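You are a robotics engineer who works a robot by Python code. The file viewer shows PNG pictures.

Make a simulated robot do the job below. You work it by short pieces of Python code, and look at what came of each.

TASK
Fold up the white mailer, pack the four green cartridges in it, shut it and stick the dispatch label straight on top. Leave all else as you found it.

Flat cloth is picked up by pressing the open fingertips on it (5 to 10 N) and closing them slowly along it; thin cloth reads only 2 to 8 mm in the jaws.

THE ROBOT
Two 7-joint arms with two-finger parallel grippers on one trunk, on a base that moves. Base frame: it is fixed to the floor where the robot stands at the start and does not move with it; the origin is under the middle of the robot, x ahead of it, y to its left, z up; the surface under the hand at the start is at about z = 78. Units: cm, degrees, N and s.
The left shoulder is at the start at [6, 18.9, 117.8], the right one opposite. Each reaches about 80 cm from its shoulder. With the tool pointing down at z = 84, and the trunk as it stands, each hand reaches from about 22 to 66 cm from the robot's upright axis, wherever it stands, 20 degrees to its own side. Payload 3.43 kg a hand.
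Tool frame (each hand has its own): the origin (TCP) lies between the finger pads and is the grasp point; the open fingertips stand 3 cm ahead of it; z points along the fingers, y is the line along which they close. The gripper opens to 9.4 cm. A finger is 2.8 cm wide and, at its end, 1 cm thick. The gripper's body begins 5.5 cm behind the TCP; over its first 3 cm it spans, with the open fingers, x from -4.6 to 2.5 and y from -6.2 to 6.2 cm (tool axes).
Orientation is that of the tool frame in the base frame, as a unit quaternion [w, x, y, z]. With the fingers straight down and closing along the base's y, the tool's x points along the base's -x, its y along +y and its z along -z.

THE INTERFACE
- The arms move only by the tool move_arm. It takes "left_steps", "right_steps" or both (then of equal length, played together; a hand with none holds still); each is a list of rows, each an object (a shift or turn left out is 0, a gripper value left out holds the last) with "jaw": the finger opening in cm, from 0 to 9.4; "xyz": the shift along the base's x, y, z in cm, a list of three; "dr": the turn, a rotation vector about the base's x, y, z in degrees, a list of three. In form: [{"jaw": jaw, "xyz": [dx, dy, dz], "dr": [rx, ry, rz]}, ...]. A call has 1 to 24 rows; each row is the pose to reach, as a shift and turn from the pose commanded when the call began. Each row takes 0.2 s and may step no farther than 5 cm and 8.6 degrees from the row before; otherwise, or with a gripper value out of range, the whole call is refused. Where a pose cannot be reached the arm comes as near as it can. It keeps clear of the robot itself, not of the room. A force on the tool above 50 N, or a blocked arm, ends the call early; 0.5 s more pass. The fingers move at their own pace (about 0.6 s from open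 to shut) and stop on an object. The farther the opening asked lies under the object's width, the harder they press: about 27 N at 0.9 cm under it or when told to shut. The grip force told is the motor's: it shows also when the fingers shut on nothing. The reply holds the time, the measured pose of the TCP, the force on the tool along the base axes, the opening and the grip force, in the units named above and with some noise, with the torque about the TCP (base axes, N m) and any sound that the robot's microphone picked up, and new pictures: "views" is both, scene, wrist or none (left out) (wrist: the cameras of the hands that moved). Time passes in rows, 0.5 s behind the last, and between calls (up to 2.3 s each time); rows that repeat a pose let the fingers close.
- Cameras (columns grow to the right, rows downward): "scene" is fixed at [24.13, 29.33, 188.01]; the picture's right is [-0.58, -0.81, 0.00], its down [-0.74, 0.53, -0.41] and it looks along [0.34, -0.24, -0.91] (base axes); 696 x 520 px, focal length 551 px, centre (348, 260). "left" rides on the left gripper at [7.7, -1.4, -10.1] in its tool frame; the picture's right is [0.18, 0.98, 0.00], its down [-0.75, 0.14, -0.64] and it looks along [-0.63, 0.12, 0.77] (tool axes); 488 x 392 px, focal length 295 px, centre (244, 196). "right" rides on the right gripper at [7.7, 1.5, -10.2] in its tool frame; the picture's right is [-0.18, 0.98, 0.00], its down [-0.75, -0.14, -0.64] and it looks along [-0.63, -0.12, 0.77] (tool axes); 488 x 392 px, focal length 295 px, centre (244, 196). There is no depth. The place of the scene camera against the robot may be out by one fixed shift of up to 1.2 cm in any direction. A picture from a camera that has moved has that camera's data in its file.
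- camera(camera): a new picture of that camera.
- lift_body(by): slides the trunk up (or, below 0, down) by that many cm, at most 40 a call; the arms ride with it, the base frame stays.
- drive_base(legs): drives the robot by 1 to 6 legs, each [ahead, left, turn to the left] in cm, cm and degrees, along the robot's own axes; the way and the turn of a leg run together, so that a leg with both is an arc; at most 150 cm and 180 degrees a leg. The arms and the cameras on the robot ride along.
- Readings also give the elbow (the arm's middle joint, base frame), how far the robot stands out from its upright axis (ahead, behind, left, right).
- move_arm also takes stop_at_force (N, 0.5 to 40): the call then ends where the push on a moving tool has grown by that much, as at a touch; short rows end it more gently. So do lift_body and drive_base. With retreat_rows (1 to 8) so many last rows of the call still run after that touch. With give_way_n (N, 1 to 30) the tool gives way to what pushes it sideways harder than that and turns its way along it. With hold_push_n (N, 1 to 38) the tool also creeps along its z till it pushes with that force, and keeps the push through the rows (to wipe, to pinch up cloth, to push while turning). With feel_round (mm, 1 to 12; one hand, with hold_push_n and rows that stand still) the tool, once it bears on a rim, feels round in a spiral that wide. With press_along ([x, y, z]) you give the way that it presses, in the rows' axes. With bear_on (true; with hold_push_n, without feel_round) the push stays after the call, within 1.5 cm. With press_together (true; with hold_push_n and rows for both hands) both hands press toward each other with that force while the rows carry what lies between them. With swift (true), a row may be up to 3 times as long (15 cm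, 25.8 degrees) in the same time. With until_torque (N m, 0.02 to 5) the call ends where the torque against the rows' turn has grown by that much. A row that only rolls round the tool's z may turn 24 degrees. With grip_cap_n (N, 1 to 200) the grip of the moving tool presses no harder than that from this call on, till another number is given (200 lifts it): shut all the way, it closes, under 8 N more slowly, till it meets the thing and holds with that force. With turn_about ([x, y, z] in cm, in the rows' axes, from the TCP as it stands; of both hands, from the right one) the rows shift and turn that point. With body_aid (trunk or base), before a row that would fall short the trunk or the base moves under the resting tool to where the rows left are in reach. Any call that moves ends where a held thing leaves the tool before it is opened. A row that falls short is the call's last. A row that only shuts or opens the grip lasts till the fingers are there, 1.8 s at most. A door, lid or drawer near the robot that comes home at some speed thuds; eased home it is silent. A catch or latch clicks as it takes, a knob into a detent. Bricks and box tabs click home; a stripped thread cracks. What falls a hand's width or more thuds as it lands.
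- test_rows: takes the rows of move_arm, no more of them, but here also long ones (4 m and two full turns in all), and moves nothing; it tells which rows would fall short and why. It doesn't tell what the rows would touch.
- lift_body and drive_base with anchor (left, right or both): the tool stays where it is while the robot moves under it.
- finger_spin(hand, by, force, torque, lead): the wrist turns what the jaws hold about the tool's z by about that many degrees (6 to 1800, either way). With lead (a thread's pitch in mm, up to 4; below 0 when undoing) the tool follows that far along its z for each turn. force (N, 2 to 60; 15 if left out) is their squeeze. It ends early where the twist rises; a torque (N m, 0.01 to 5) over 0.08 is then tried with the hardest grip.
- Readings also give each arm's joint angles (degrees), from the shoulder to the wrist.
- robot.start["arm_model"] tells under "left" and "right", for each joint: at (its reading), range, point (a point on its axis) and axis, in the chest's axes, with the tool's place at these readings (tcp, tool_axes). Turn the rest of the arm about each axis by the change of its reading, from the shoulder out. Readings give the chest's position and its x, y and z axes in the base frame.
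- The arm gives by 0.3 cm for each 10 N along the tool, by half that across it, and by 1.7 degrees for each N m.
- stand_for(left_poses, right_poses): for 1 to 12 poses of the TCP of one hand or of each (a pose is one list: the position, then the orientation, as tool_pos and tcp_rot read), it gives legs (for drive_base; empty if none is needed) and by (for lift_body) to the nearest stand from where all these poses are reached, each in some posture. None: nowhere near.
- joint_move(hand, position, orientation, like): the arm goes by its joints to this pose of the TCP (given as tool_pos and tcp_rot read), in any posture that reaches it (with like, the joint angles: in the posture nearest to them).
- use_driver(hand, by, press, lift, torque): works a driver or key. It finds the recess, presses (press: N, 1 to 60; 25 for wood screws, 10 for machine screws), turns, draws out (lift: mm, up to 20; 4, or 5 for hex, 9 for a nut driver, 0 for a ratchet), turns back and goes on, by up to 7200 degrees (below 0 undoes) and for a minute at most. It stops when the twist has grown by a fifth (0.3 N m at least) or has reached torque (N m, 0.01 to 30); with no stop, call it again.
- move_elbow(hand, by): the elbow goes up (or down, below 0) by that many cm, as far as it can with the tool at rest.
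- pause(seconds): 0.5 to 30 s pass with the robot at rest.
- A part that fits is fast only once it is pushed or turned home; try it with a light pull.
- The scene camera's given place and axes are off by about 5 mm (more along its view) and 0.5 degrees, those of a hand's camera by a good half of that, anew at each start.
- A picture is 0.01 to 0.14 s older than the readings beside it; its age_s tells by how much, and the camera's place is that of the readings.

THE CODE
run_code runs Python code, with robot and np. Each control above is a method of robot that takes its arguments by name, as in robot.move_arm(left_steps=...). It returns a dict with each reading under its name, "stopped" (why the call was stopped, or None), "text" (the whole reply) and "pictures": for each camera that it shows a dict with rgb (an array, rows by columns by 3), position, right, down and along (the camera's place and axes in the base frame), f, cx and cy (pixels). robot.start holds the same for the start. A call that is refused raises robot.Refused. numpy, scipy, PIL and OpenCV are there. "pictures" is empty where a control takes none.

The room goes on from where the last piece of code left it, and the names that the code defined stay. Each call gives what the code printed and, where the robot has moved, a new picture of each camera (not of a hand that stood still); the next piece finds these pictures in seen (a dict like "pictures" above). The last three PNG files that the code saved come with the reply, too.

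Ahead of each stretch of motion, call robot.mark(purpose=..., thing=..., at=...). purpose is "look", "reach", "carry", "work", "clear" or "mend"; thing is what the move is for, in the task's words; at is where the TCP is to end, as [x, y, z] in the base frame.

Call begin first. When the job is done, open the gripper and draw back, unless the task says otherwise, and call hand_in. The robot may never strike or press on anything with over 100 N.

Request:
begin()

```text
The code runs in /workdir/runs/start0.
time_s: 0.0
left_tool_pos: [45.3, -2.33, 98.78]
left_tcp_rot: [-0.002, 0.0, 1.0, 0.001]
left_wrist_force: [-0.2, -0.6, -0.3]
left_ft_torque: [0.02, -0.01, 0.03]
left_opening: 9.42
left_grip_force: 0.2
left_joint angles: [-28.3, 35.9, 17.4, 85.4, 0.0, 41.2, 28.3]
left_elbow: [27.19, 7.08, 137.4]
right_tool_pos: [28.6, -29.87, 102.76]
right_tcp_rot: [0.0, 0.0, 1.0, 0.001]
right_wrist_force: [0.5, 0.0, -0.3]
right_ft_torque: [-0.01, 0.03, 0.02]
right_opening: 9.39
right_grip_force: 0.0
right_joint angles: [26.1, -3.1, 31.7, 124.8, 0.0, 26.6, -26.1]
right_elbow: [14.74, -23.27, 145.75]
trunk travel left (down, up): [-75.0, 24.0]
robot x, y, heading: [0.38, -0.28, -0.2]
stands out: [50.7, 23.0, 27.7, 36.2]
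chest position: [0.13, 0.01, 117.8]
chest axes: [[1.0, 0.0, -0.0013], [0.0, 1.0, 0.0009], [0.0013, -0.0009, 1.0]]
at 0 s; pictures: scene, right, left
```

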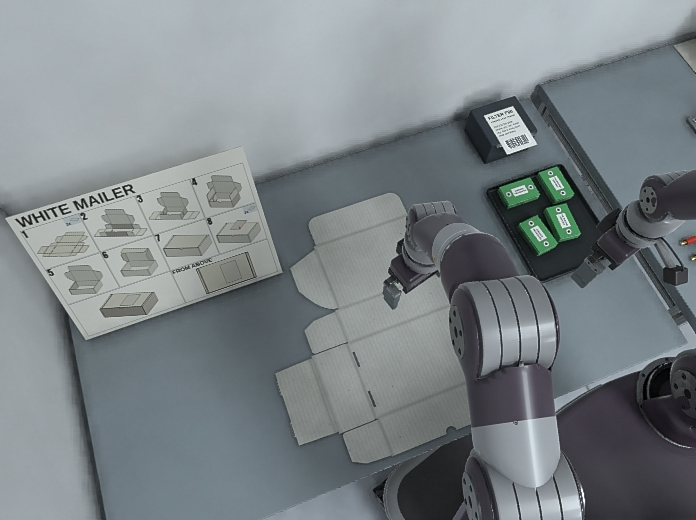

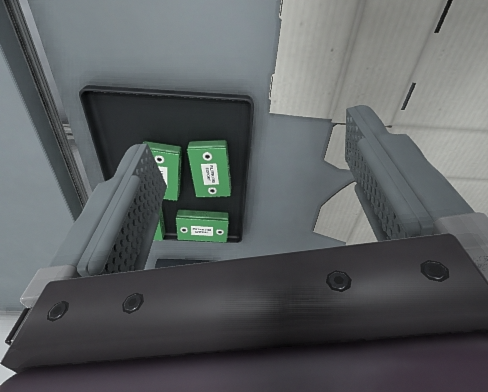

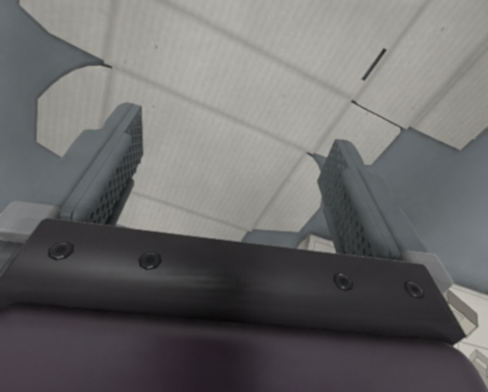

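```python
import numpy as np, cv2
from PIL import Image
print(robot.start.keys())
P=robot.start['pictures']
for k,v in P.items():
    print(k,{a:b for a,b in v.items() if a!='rgb'})
s=P['scene']['rgb']
Image.fromarray(s[130:350,0:300]).resize((1500,1100),Image.LANCZOS).save('sheet.png')
Image.fromarray(s[170:480,260:520]).resize((1040,1240),Image.LANCZOS).save('blank.png')
Image.fromarray(s[80:300,440:640]).resize((1000,1100),Image.LANCZOS).save('tray.png')
print(robot.start['arm_model'])
print(robot.start['text'])
```

```text
dict_keys(['stopped', 'text', 'time_s', 'left_tool_pos', 'left_tcp_rot', 'left_wrist_force', 'left_ft_torque', 'left_opening', 'left_grip_force', 'left_joint angles', 'left_elbow', 'right_tool_pos', 'right_tcp_rot', 'right_wrist_force', 'right_ft_torque', 'right_opening', 'right_grip_force', 'right_joint angles', 'right_elbow', 'trunk travel left (down, up)', 'robot x, y, heading', 'stands out', 'chest position', 'chest axes', 'pictures', 'arm_model'])
scene {'position': array([ 24.13,  29.33, 188.01]), 'right': array([-0.584 , -0.8117,  0.    ]), 'down': array([-0.7389,  0.5316, -0.4141]), 'along': array([ 0.3362, -0.2419, -0.9102]), 'f': 551.4, 'cx': 348.0, 'cy': 260.0, 'age_s': 0.065}
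right {'position': array([ 20.79, -28.56, 112.92]), 'right': array([1.836e-01, 9.830e-01, 7.000e-04]), 'down': array([ 0.7535, -0.1412,  0.6421]), 'along': array([ 0.6314, -0.1173, -0.7666]), 'f': 295.0, 'cx': 244.0, 'cy': 196.0, 'age_s': 0.051}
left {'position': array([ 37.7 ,  -3.72, 108.97]), 'right': array([-1.836e-01,  9.830e-01,  3.000e-04]), 'down': array([0.7539, 0.1406, 0.6418]), 'along': array([ 0.6308,  0.1181, -0.7669]), 'f': 295.0, 'cx': 244.0, 'cy': 196.0, 'age_s': 0.03}
{'left': {'at': [-28.32, 35.86, 17.45, 85.43, -0.01, 41.24, 28.33], 'range': [[-129.0, 129.0], [-18.0, 155.0], [-26.0, 95.0], [2.0, 147.0], [-164.0, 164.0], [-115.0, 55.0], [-172.0, 172.0]], 'point': [[5.86, 18.98, -9.97], [5.85, 18.99, 0.03], [14.02, 14.59, 12.91], [27.04, 7.57, 19.64], [34.37, 3.62, 15.44], [45.06, -2.14, 1.63], [45.07, -2.15, -5.37]], 'axis': [[-0.0013, 0.0009, 1.0], [0.4745, 0.8803, -0.0002], [0.4745, 0.8803, -0.0002], [0.4745, 0.8803, -0.0002], [-0.5815, 0.3136, 0.7507], [0.4746, 0.8802, 0.0], [-0.0016, 0.0009, 1.0]], 'slides': [False, False, False, False, False, False, False], 'tcp': [45.09, -2.16, -18.87], 'tool_axes': [[-1.0, 0.0001, -0.0016], [0.0001, 1.0, -0.0009], [0.0016, -0.0009, -1.0]]}, 'right': {'at': [26.08, -3.15, 31.71, 124.82, 0.02, 26.6, -26.11], 'range': [[-129.0, 129.0], [-18.0, 155.0], [-26.0, 95.0], [2.0, 147.0], [-164.0, 164.0], [-115.0, 55.0], [-172.0, 172.0]], 'point': [[5.86, -18.78, -9.94], [5.85, -18.78, 0.06], [5.05, -18.38, 15.92], [14.58, -23.04, 28.22], [20.86, -26.12, 22.04], [28.28, -29.75, 5.61], [28.29, -29.76, -1.39]], 'axis': [[0.0013, -0.0009, -1.0], [0.4396, 0.8982, -0.0003], [0.4396, 0.8982, -0.0003], [0.4396, 0.8982, -0.0003], [0.4036, -0.1978, -0.8933], [0.4399, 0.898, -0.0001], [0.0016, -0.0009, -1.0]], 'slides': [False, False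, False, False, False, False, False], 'tcp': [28.32, -29.77, -14.89], 'tool_axes': [[-1.0, -0.0001, -0.0016], [-0.0001, 1.0, -0.0009], [0.0016, -0.0009, -1.0]]}}
time_s: 0.0
left_tool_pos: [45.3, -2.33, 98.78]
left_tcp_rot: [-0.002, 0.0, 1.0, 0.001]
left_wrist_force: [-0.2, -0.6, -0.3]
left_ft_torque: [0.02, -0.01, 0.03]
left_opening: 9.42
left_grip_force: 0.2
left_joint angles: [-28.3, 35.9, 17.4, 85.4, 0.0, 41.2, 28.3]
left_elbow: [27.19, 7.08, 137.4]
right_tool_pos: [28.6, -29.87, 102.76]
right_tcp_rot: [0.0, 0.0, 1.0, 0.001]
right_wrist_force: [0.5, 0.0, -0.3]
right_ft_torque: [-0.01, 0.03, 0.02]
right_opening: 9.39
right_grip_force: 0.0
right_joint angles: [26.1, -3.1, 31.7, 124.8, 0.0, 26.6, -26.1]
right_elbow: [14.74, -23.27, 145.75]
trunk travel left (down, up): [-75.0, 24.0]
robot x, y, heading: [0.38, -0.28, -0.2]
stands out: [50.7, 23.0, 27.7, 36.2]
chest position: [0.13, 0.01, 117.8]
chest axes: [[1.0, 0.0, -0.0013], [0.0, 1.0, 0.0009], [0.0013, -0.0009, 1.0]]
at 0 s; pictures: sheet.png, blank.png, tray.png
```

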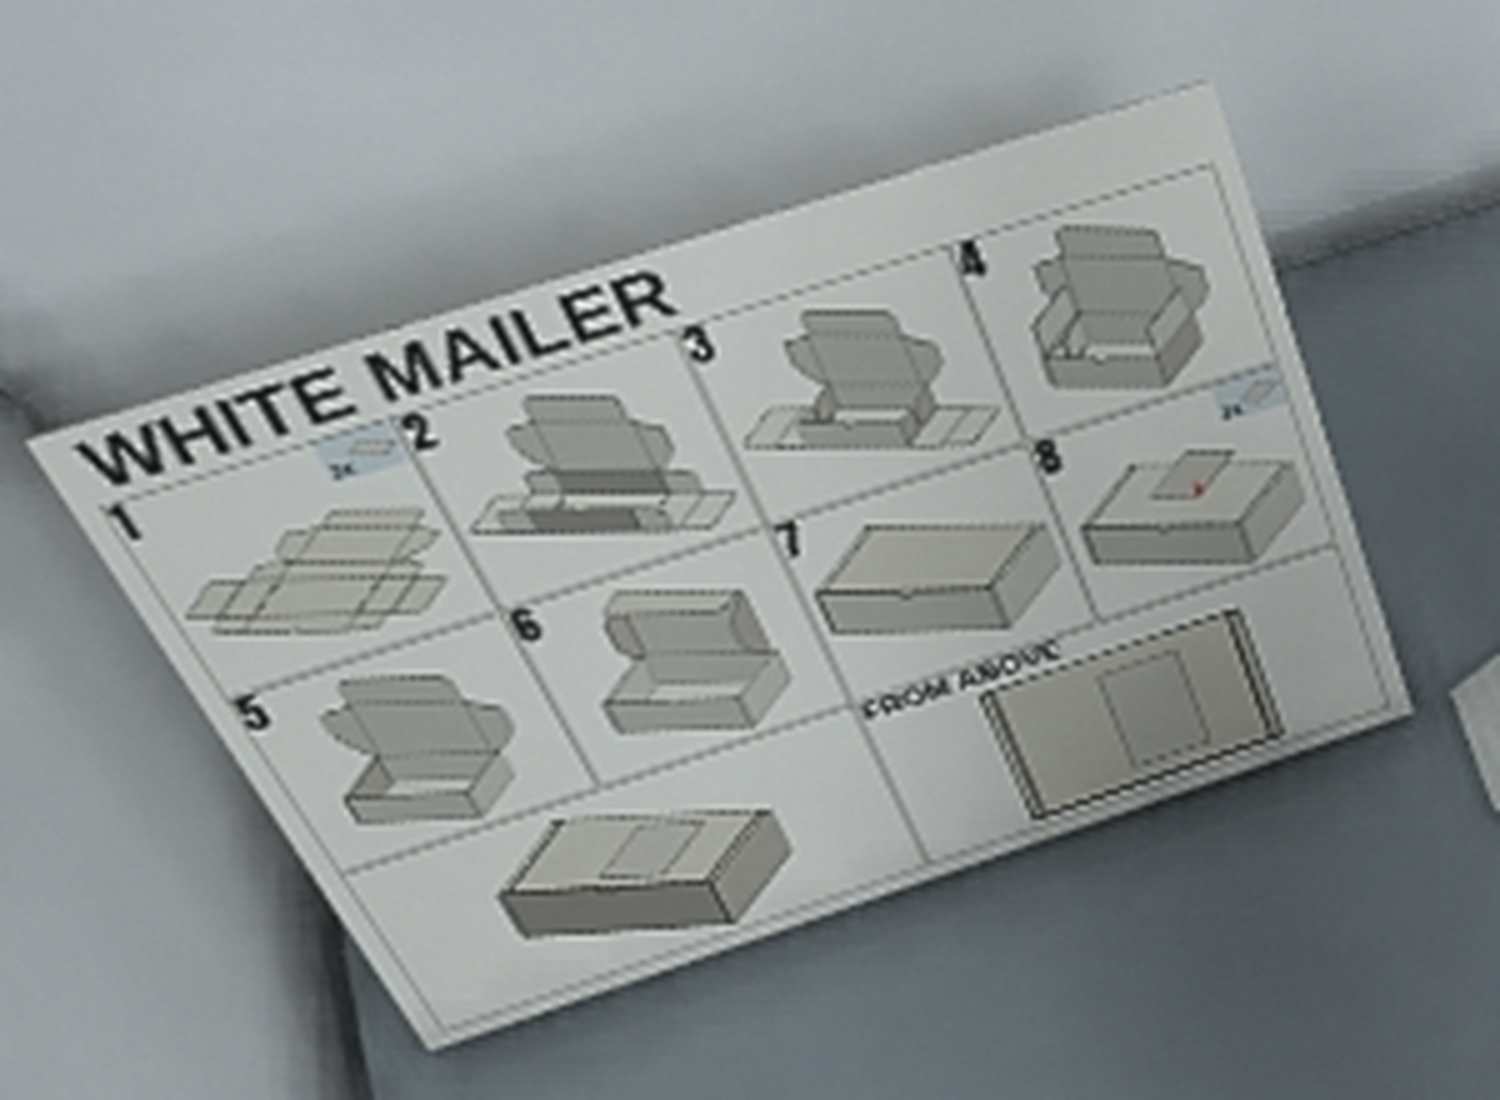

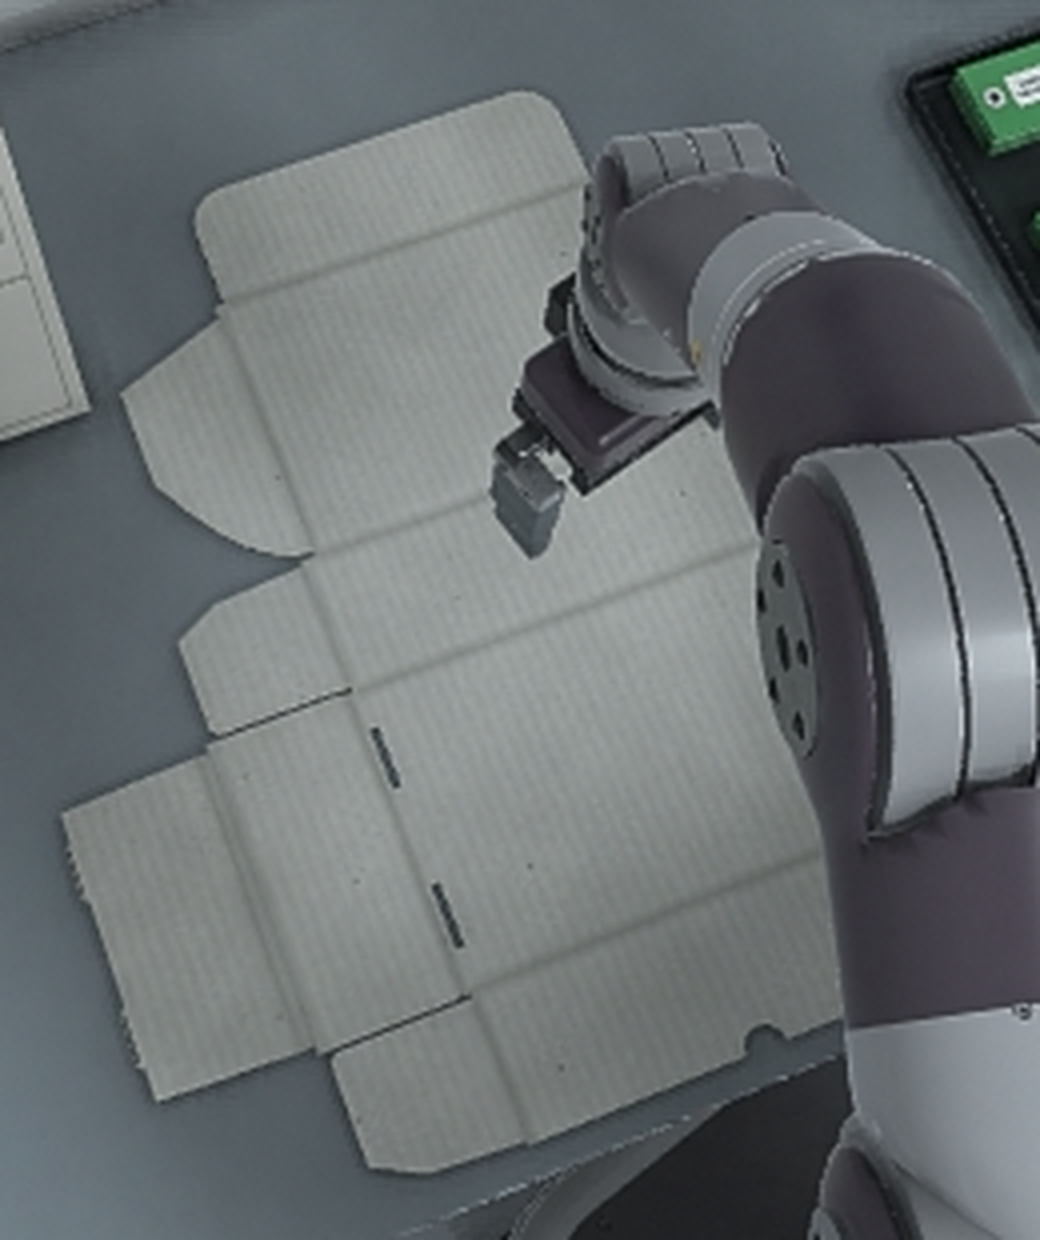

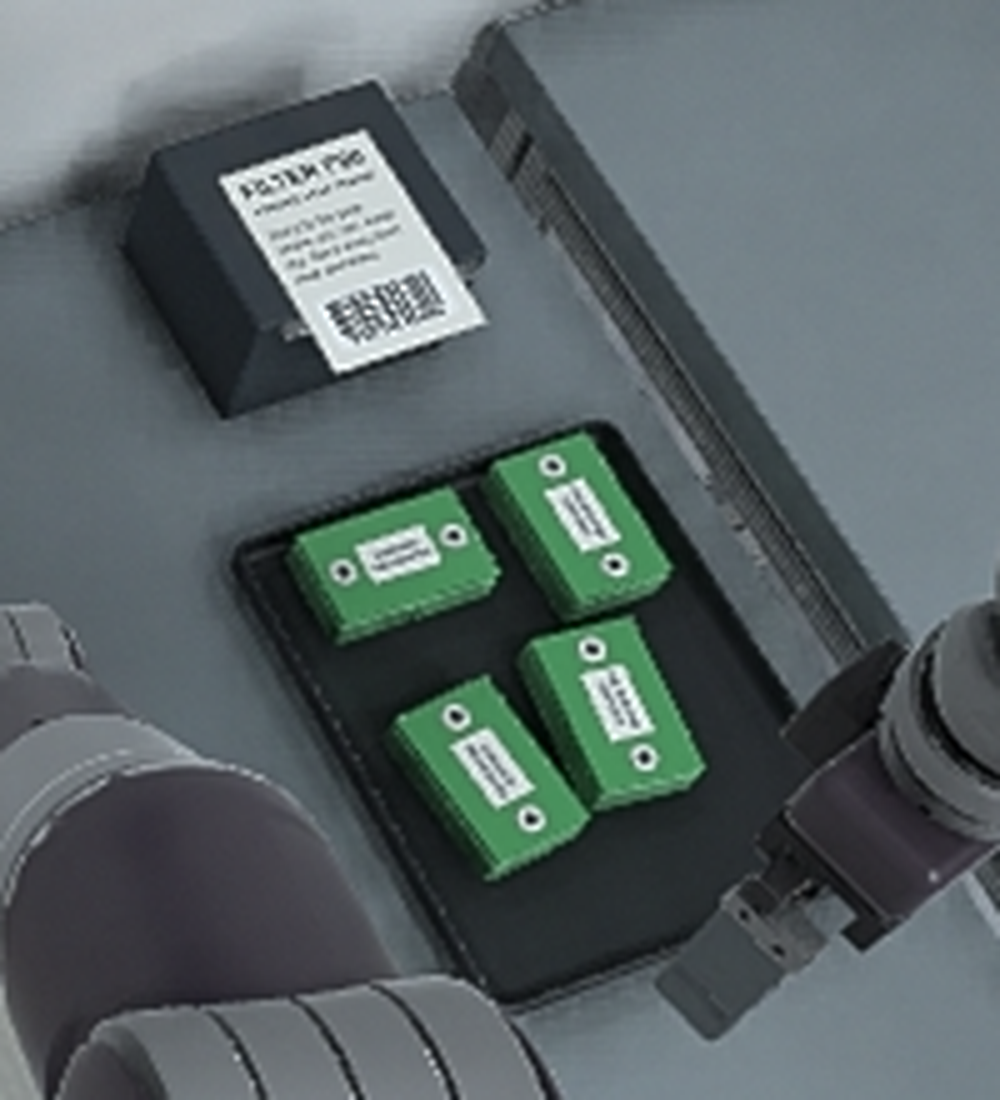

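```python
def grab(cam,n=6):
    ims=[];p=None
    for i in range(n):
        r=robot.camera(camera=cam); p=r['pictures'][cam]; ims.append(p['rgb'].astype(float))
    p=dict(p); p['rgb']=np.clip(np.mean(ims,0),0,255).astype(np.uint8); p['rgbf']=np.mean(ims,0)
    return p
def proj(p,X):
    X=np.asarray(X,float); d=X-p['position']
    z=d@p['along']
    return np.stack([p['cx']+p['f']*(d@p['right'])/z,p['cy']+p['f']*(d@p['down'])/z],-1)
def ray(p,u,v):
    d=p['along']+(u-p['cx'])/p['f']*p['right']+(v-p['cy'])/p['f']*p['down']
    return d/np.linalg.norm(d)
def onz(p,u,v,z):
    d=ray(p,u,v); return p['position']+d*(z-p['position'][2])/d[2]
def ortho(p,z,x0,x1,y0,y1,s=15,grid=5,fn=None):
    # up = +x, left = +y
    H=int((x1-x0)*s);W=int((y1-y0)*s)
    xs=x1-(np.arange(H)+.5)/s; ys=y1-(np.arange(W)+.5)/s
    X,Y=np.meshgrid(xs,ys,indexing='ij')
    Pn=np.stack([X,Y,np.full_like(X,z)],-1)
    uv=proj(p,Pn).astype(np.float32)
    zz=(Pn-p['position'])@p['along']
    uv[zz<=0]=-100
    im=cv2.remap(p['rgb'],uv[...,0]-.5,uv[...,1]-.5,cv2.INTER_CUBIC)
    im=im.copy()
    if grid:
        for x in np.arange(np.ceil(x0/grid)*grid,x1+.01,grid):
            r=int((x1-x)*s); cv2.putText(im,'%g'%x,(2,r-2),0,.45,(255,255,0),1)
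            for y in np.arange(np.ceil(y0/grid)*grid,y1+.01,grid):
                c=int((y1-y)*s); cv2.drawMarker(im,(c,r),(255,0,0),cv2.MARKER_CROSS,7,1)
        for y in np.arange(np.ceil(y0/grid)*grid,y1+.01,grid):
            c=int((y1-y)*s); cv2.putText(im,'%g'%y,(c+2,12),0,.45,(255,255,0),1)
    if fn: Image.fromarray(im).save(fn)
    return im
S0=grab('scene',8);R0=grab('right',6);L0=grab('left',6)
print(robot.camera(camera='scene')['text'])
ortho(S0,78,10,90,-55,50,13,fn='o_s.png')
ortho(R0,78,15,75,-50,15,15,fn='o_r.png')
ortho(L0,78,25,80,-25,35,15,fn='o_l.png');
```

```text
taken
at 0 s; pictures: o_s.png, o_r.png, o_l.png
```

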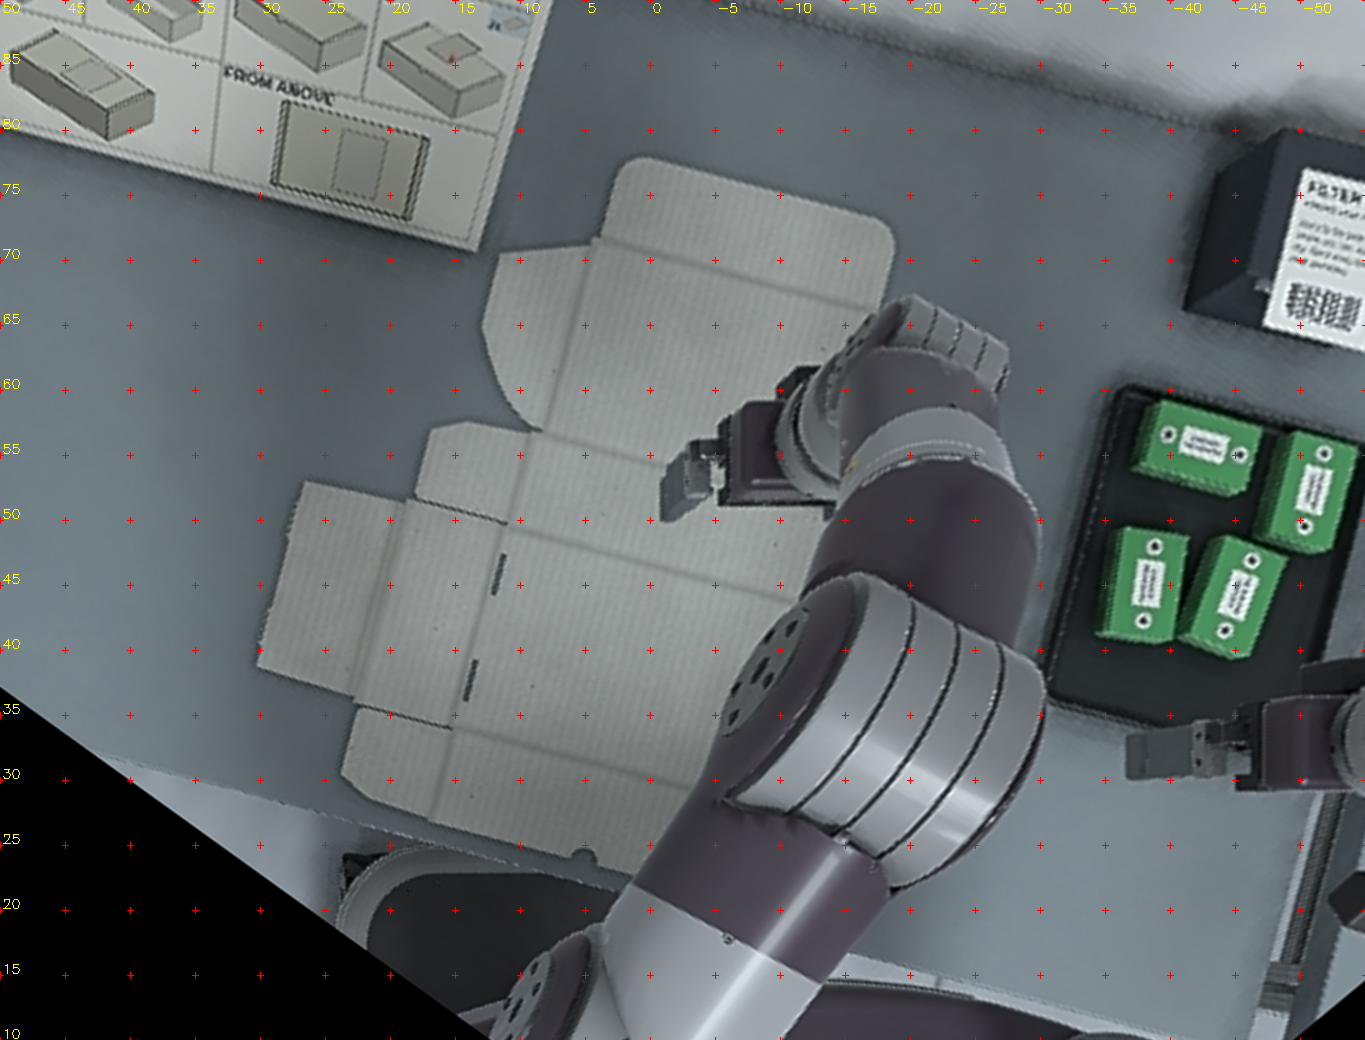

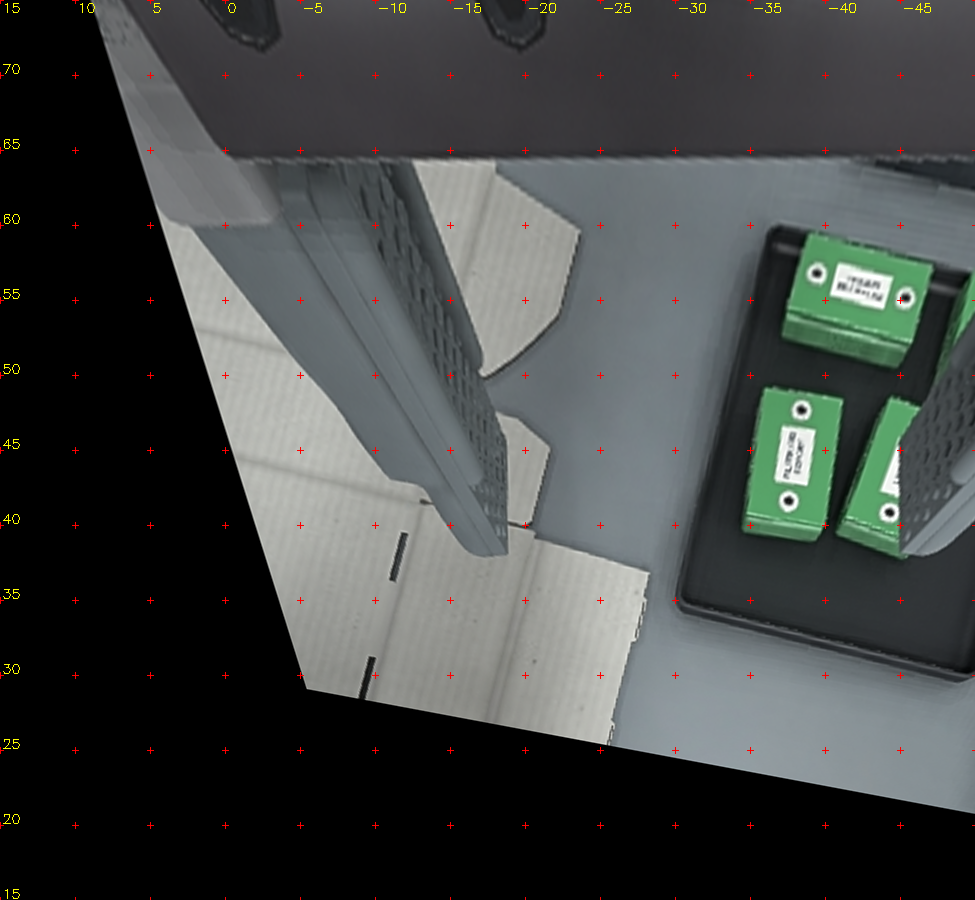

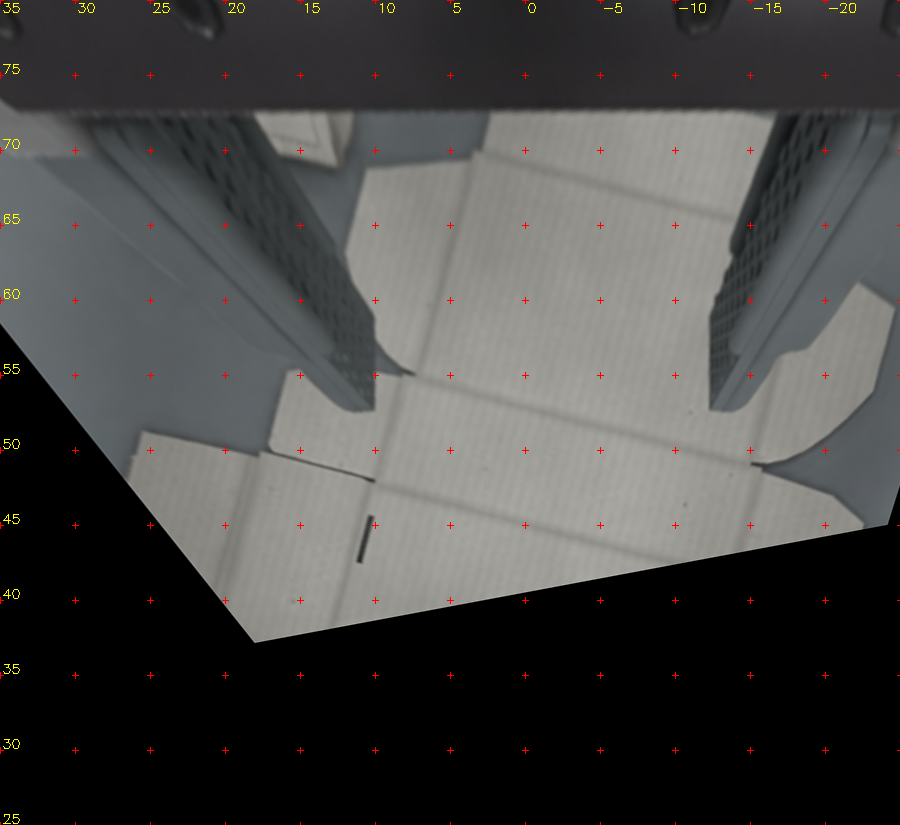

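```python
def big(p,box=None,k=3,fn='b.png',gamma=None,ticks=20):
    im=p['rgb'] if isinstance(p,dict) else p
    if box is None: box=(0,0,im.shape[1],im.shape[0])
    x0,y0,x1,y1=box
    c=im[y0:y1,x0:x1]
    if gamma=='auto':
        lo,hi=np.percentile(c,[1,99.5]); c=np.clip((c.astype(float)-lo)/(hi-lo)*255,0,255).astype(np.uint8)
    c=cv2.resize(c,None,fx=k,fy=k,interpolation=cv2.INTER_CUBIC).copy()
    if ticks:
        for x in range((x0//ticks+1)*ticks,x1,ticks):
            cv2.line(c,(int((x-x0)*k),0),(int((x-x0)*k),8),(255,255,0),1); cv2.putText(c,str(x),(int((x-x0)*k)-12,20),0,.38,(255,255,0),1)
        for y in range((y0//ticks+1)*ticks,y1,ticks):
            cv2.line(c,(0,int((y-y0)*k)),(8,int((y-y0)*k)),(255,255,0),1); cv2.putText(c,str(y),(10,int((y-y0)*k)+4),0,.38,(255,255,0),1)
    if fn: Image.fromarray(c).save(fn)
    return c
big(R0,None,3,'r.png');big(L0,None,3,'l.png')
big(S0,(0,130,300,350),5,'sheet.png','auto',0);
```

```text
at 0 s; pictures: r.png, l.png, sheet.png
```

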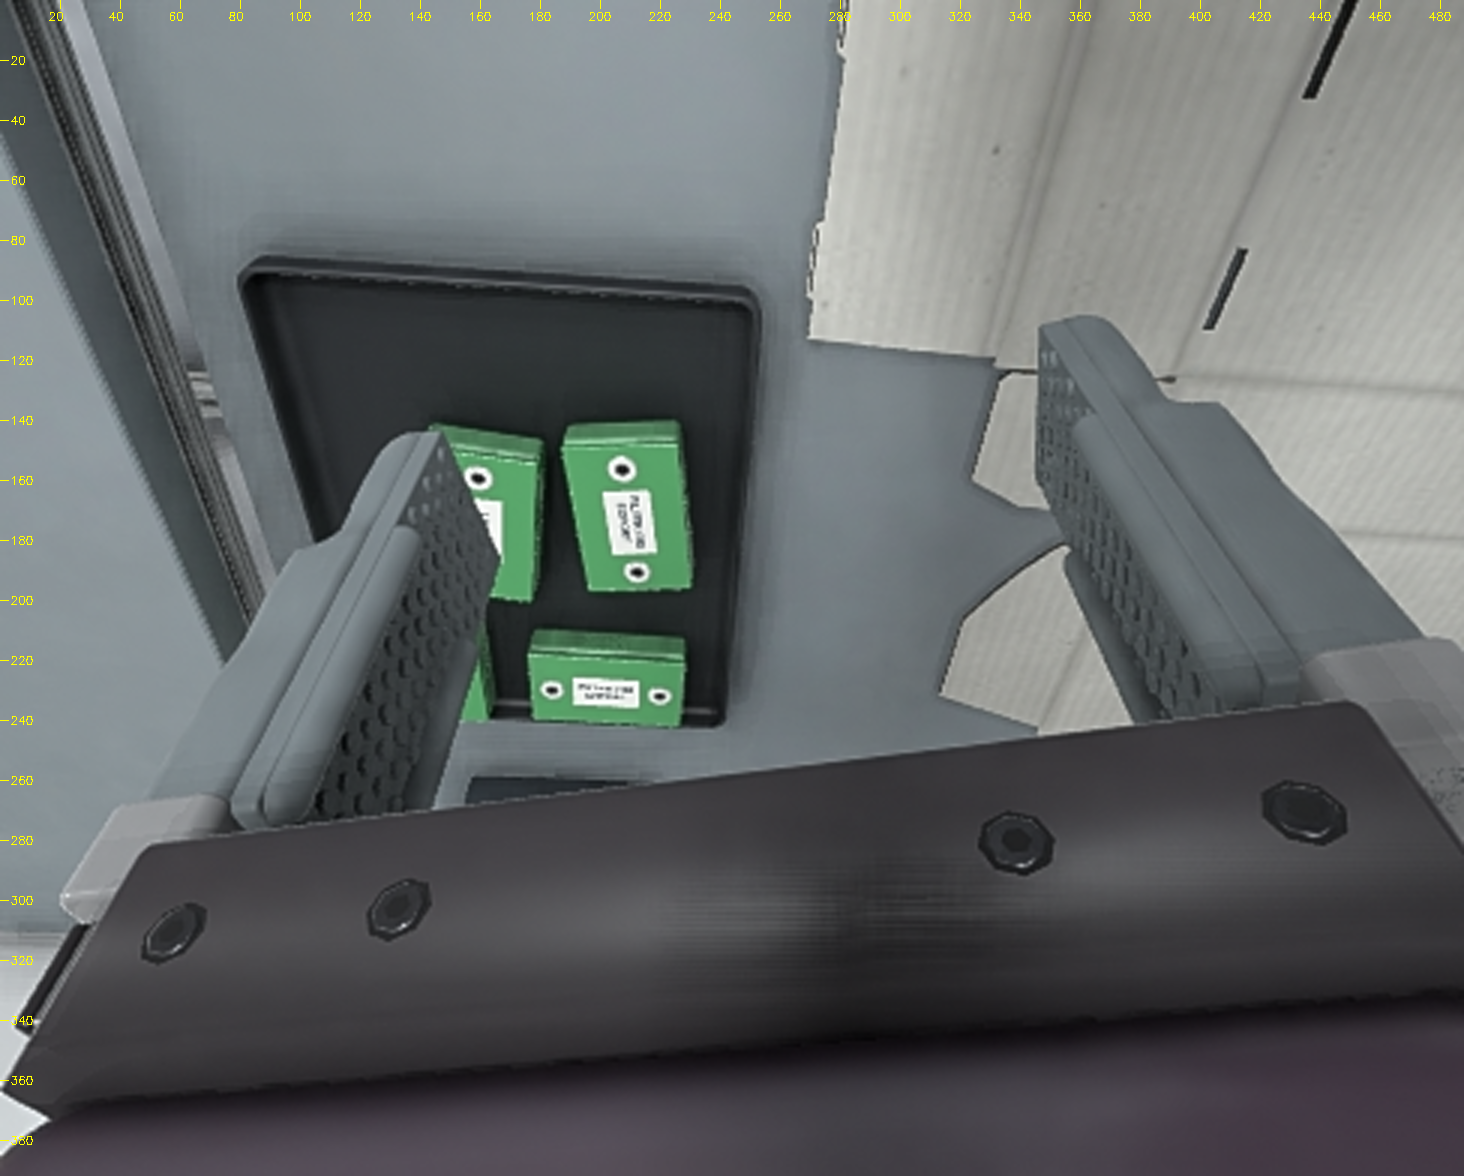

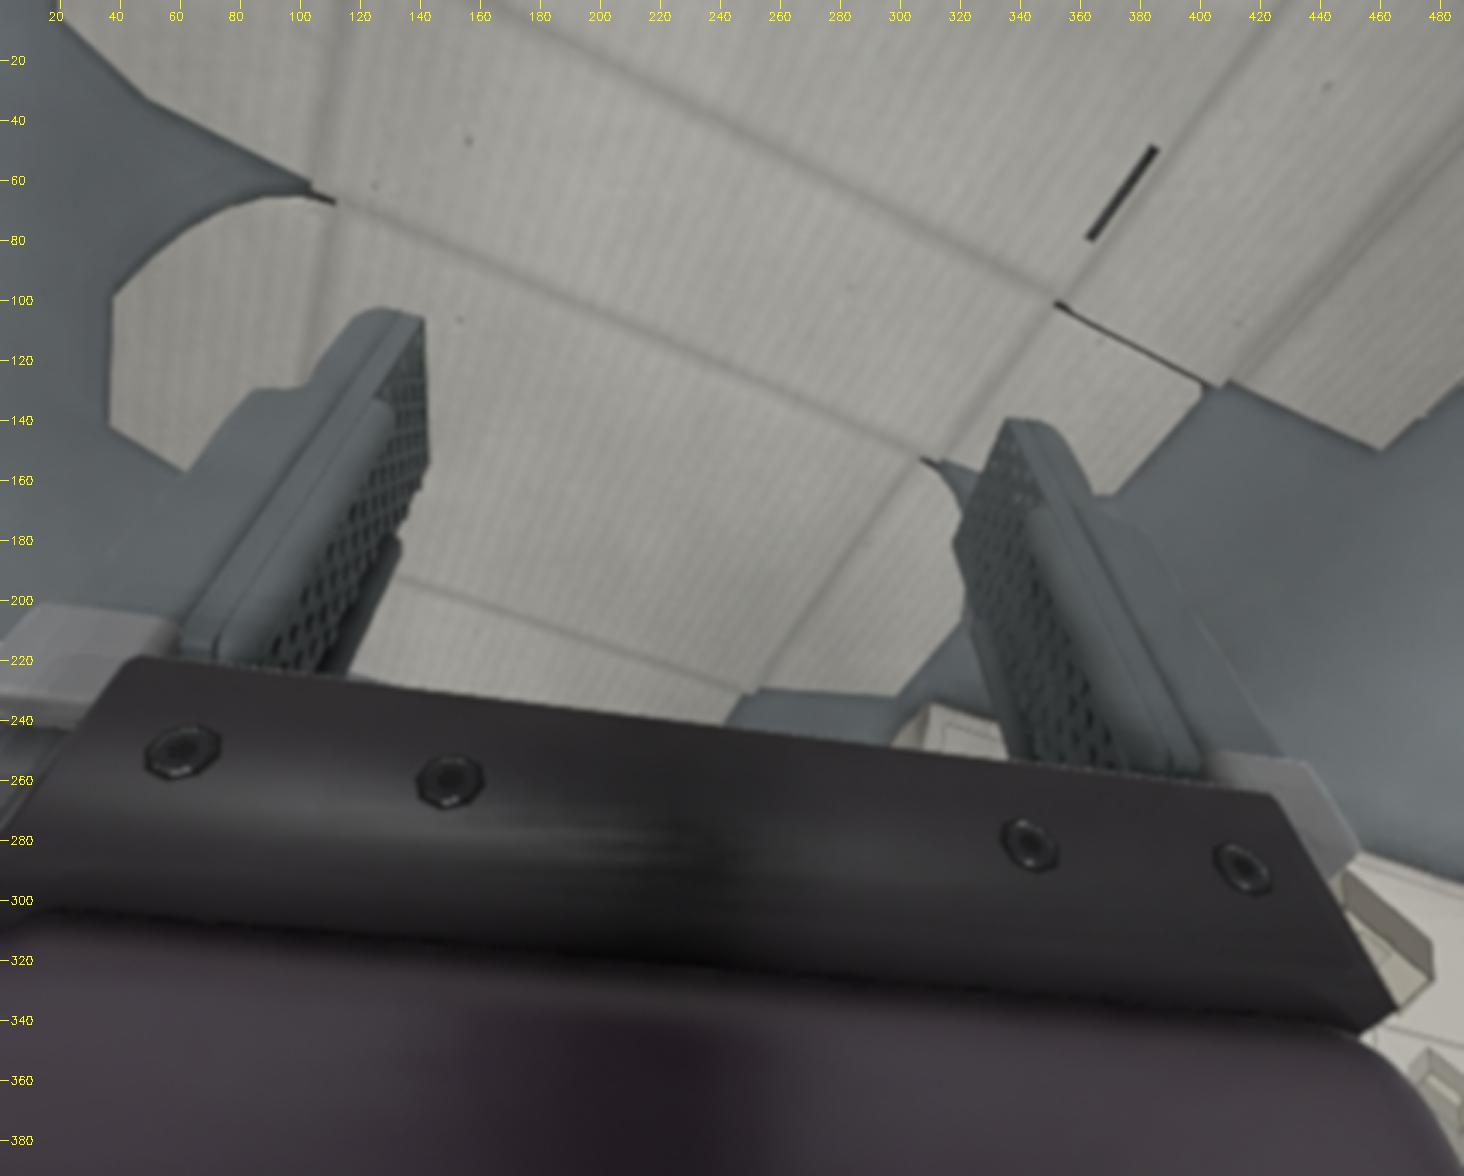

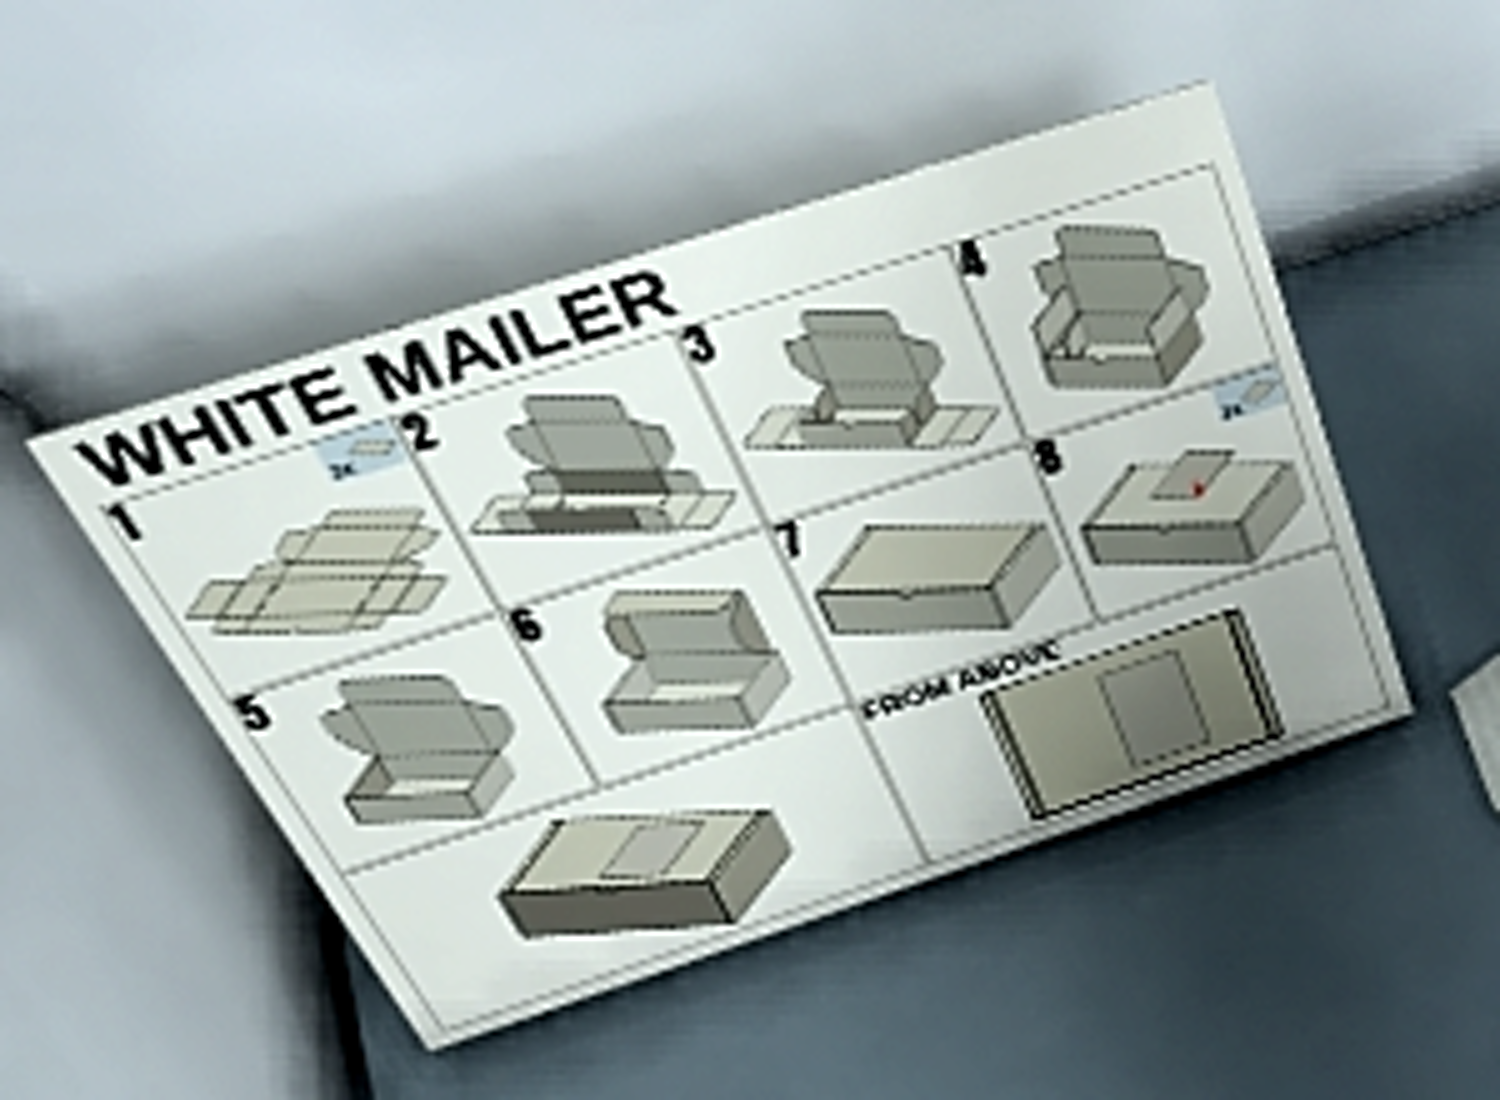

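```python
src=np.float32([[27,438],[1212,81],[1412,712],[430,1052]])/5+np.float32([0,130])-.5
dst=np.float32([[0,0],[1600,0],[1600,1130],[0,1130]])
Hm=cv2.getPerspectiveTransform(src,dst)
S1=grab('scene',16)
im=cv2.warpPerspective(S1['rgbf'].astype(np.float32),Hm,(1600,1130),flags=cv2.INTER_LANCZOS4)
im=np.clip((im-40)/(190-40)*255,0,255).astype(np.uint8)
Image.fromarray(im).save('sheet.png')
def tri(obs):
    A=np.zeros((3,3));b=np.zeros(3)
    for p,u,v in obs:
        d=ray(p,u,v);M=np.eye(3)-np.outer(d,d);A+=M;b+=M@p['position']
    X=np.linalg.solve(A,b)
    return X,[np.round(proj(p,X)-[u,v],1) for p,u,v in obs]
np.set_printoptions(precision=2,suppress=True)
print('wing R corners',tri([(R0,939/3,694/3),(L0,109/3,427/3)]),tri([(R0,961/3,618/3),(L0,113/3,298/3)]))
print('ear R',tri([(R0,972/3,482/3),(L0,148/3,99/3)]))
for n,(u,v) in dict(sl1a=(1155,147),sl1b=(1089,240),cut=(1055,303),cut2=(920,459),cutR=(335,202),lidL=(752,692),inner=(1381,450),top1=(1228,381),top2=(1221,388),wingL=(897,696),wingR1=(109,427),wingR2=(113,298),earR=(148,99)).items():
    print(n,onz(L0,u/3,v/3,78.2))
for n,(u,v) in dict(sl1a=(1243,249),sl1b=(1208,329),sl2b=(1309,98),cut=(1175,380),inner=(808,338),top1=(997,358),top2=(994,368),ear=(972,482),wing1=(939,694),wing2=(961,618)).items():
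    print(n,onz(R0,u/3,v/3,78.2))
```

```text
wing R corners (array([ 58.61, -23.89,  79.03]), [array([-0.2,  1. ]), array([ 0.8, -1.3])]) (array([ 53.29, -22.56,  78.83]), [array([-0.3,  1.3]), array([ 1. , -1.6])])
ear R (array([ 47.22, -21.39,  75.86]), [array([-0.9,  2.7]), array([ 2.1, -3.7])])
sl1a [42.44 10.95 78.2 ]
sl1b [45.56 10.15 78.2 ]
cut [47.85  9.92 78.2 ]
cut2 [54.93  7.24 78.2 ]
cutR [ 49.   -15.01  78.2 ]
lidL [69.53  3.26 78.2 ]
inner [51.14 25.29 78.2 ]
top1 [49.5  17.63 78.2 ]
top2 [49.81 17.52 78.2 ]
wingL [68.47 10.52 78.2 ]
wingR1 [ 59.38 -24.59  78.2 ]
wingR2 [ 53.82 -23.1   78.2 ]
earR [ 46.9  -20.41  78.2 ]
sl1a [ 36.18 -11.26  78.2 ]
sl1b [ 39.34 -12.09  78.2 ]
sl2b [31.13 -9.93 78.2 ]
cut [ 41.47 -13.12  78.2 ]
inner [ 36.7 -28.3  78.2]
top1 [ 39.04 -20.61  78.2 ]
top2 [ 39.48 -20.73  78.2 ]
ear [ 45.12 -21.72  78.2 ]
wing1 [ 59.29 -23.74  78.2 ]
wing2 [ 53.64 -22.39  78.2 ]
at 0 s; pictures: sheet.png
```

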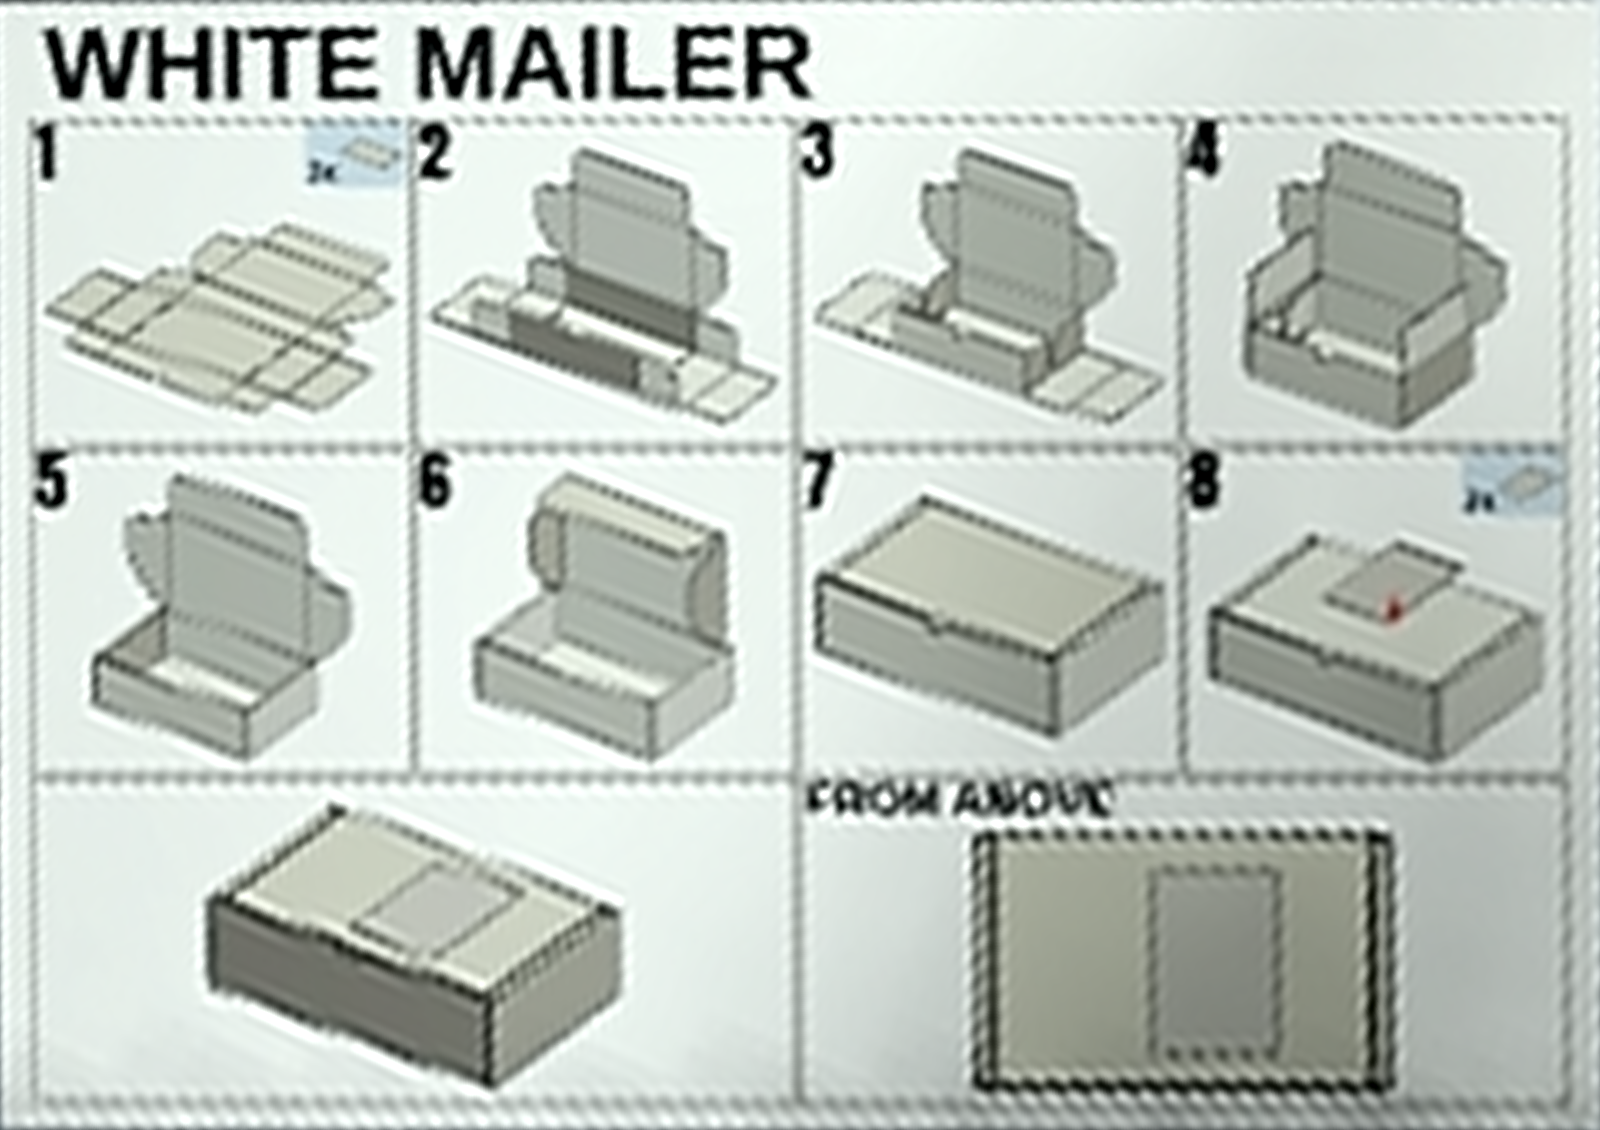

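```python
from scipy.spatial.transform import Rotation as Rot
class Fr:
    def __init__(s,o,ang): s.o=np.array(o,float); s.ang=ang; s.R=Rot.from_euler('z',ang,degrees=True).as_matrix()
    def w(s,p): return np.asarray(p,float)@s.R.T+s.o
    def l(s,p): return (np.asarray(p,float)-s.o)@s.R
    def d(s,v): return np.asarray(v,float)@s.R.T
    def dl(s,v): return np.asarray(v,float)@s.R
def orthoF(p,F,z,x0,x1,y0,y1,s=15,grid=5,fn=None,auto=False):
    q=dict(p); q['position']=F.l(p['position'])
    for k in('right','down','along'): q[k]=F.dl(p[k])
    if auto:
        a=p['rgb'].astype(float); q['rgb']=np.clip((a-auto[0])/(auto[1]-auto[0])*255,0,255).astype(np.uint8)
    return ortho(q,z,x0,x1,y0,y1,s,grid,fn)
B=Fr([37.3,0.45,78],-14.7)
orthoF(S1,B,0.2,-20,42,-32,32,20,fn='o_s.png',auto=(60,180))
orthoF(R0,B,0.2,-10,32,-32,5,25,fn='o_r.png',auto=(80,220))
orthoF(L0,B,0.2,-5,38,-25,30,25,fn='o_l.png',auto=(70,180));
```

```text
at 0 s; pictures: o_s.png, o_r.png, o_l.png
```

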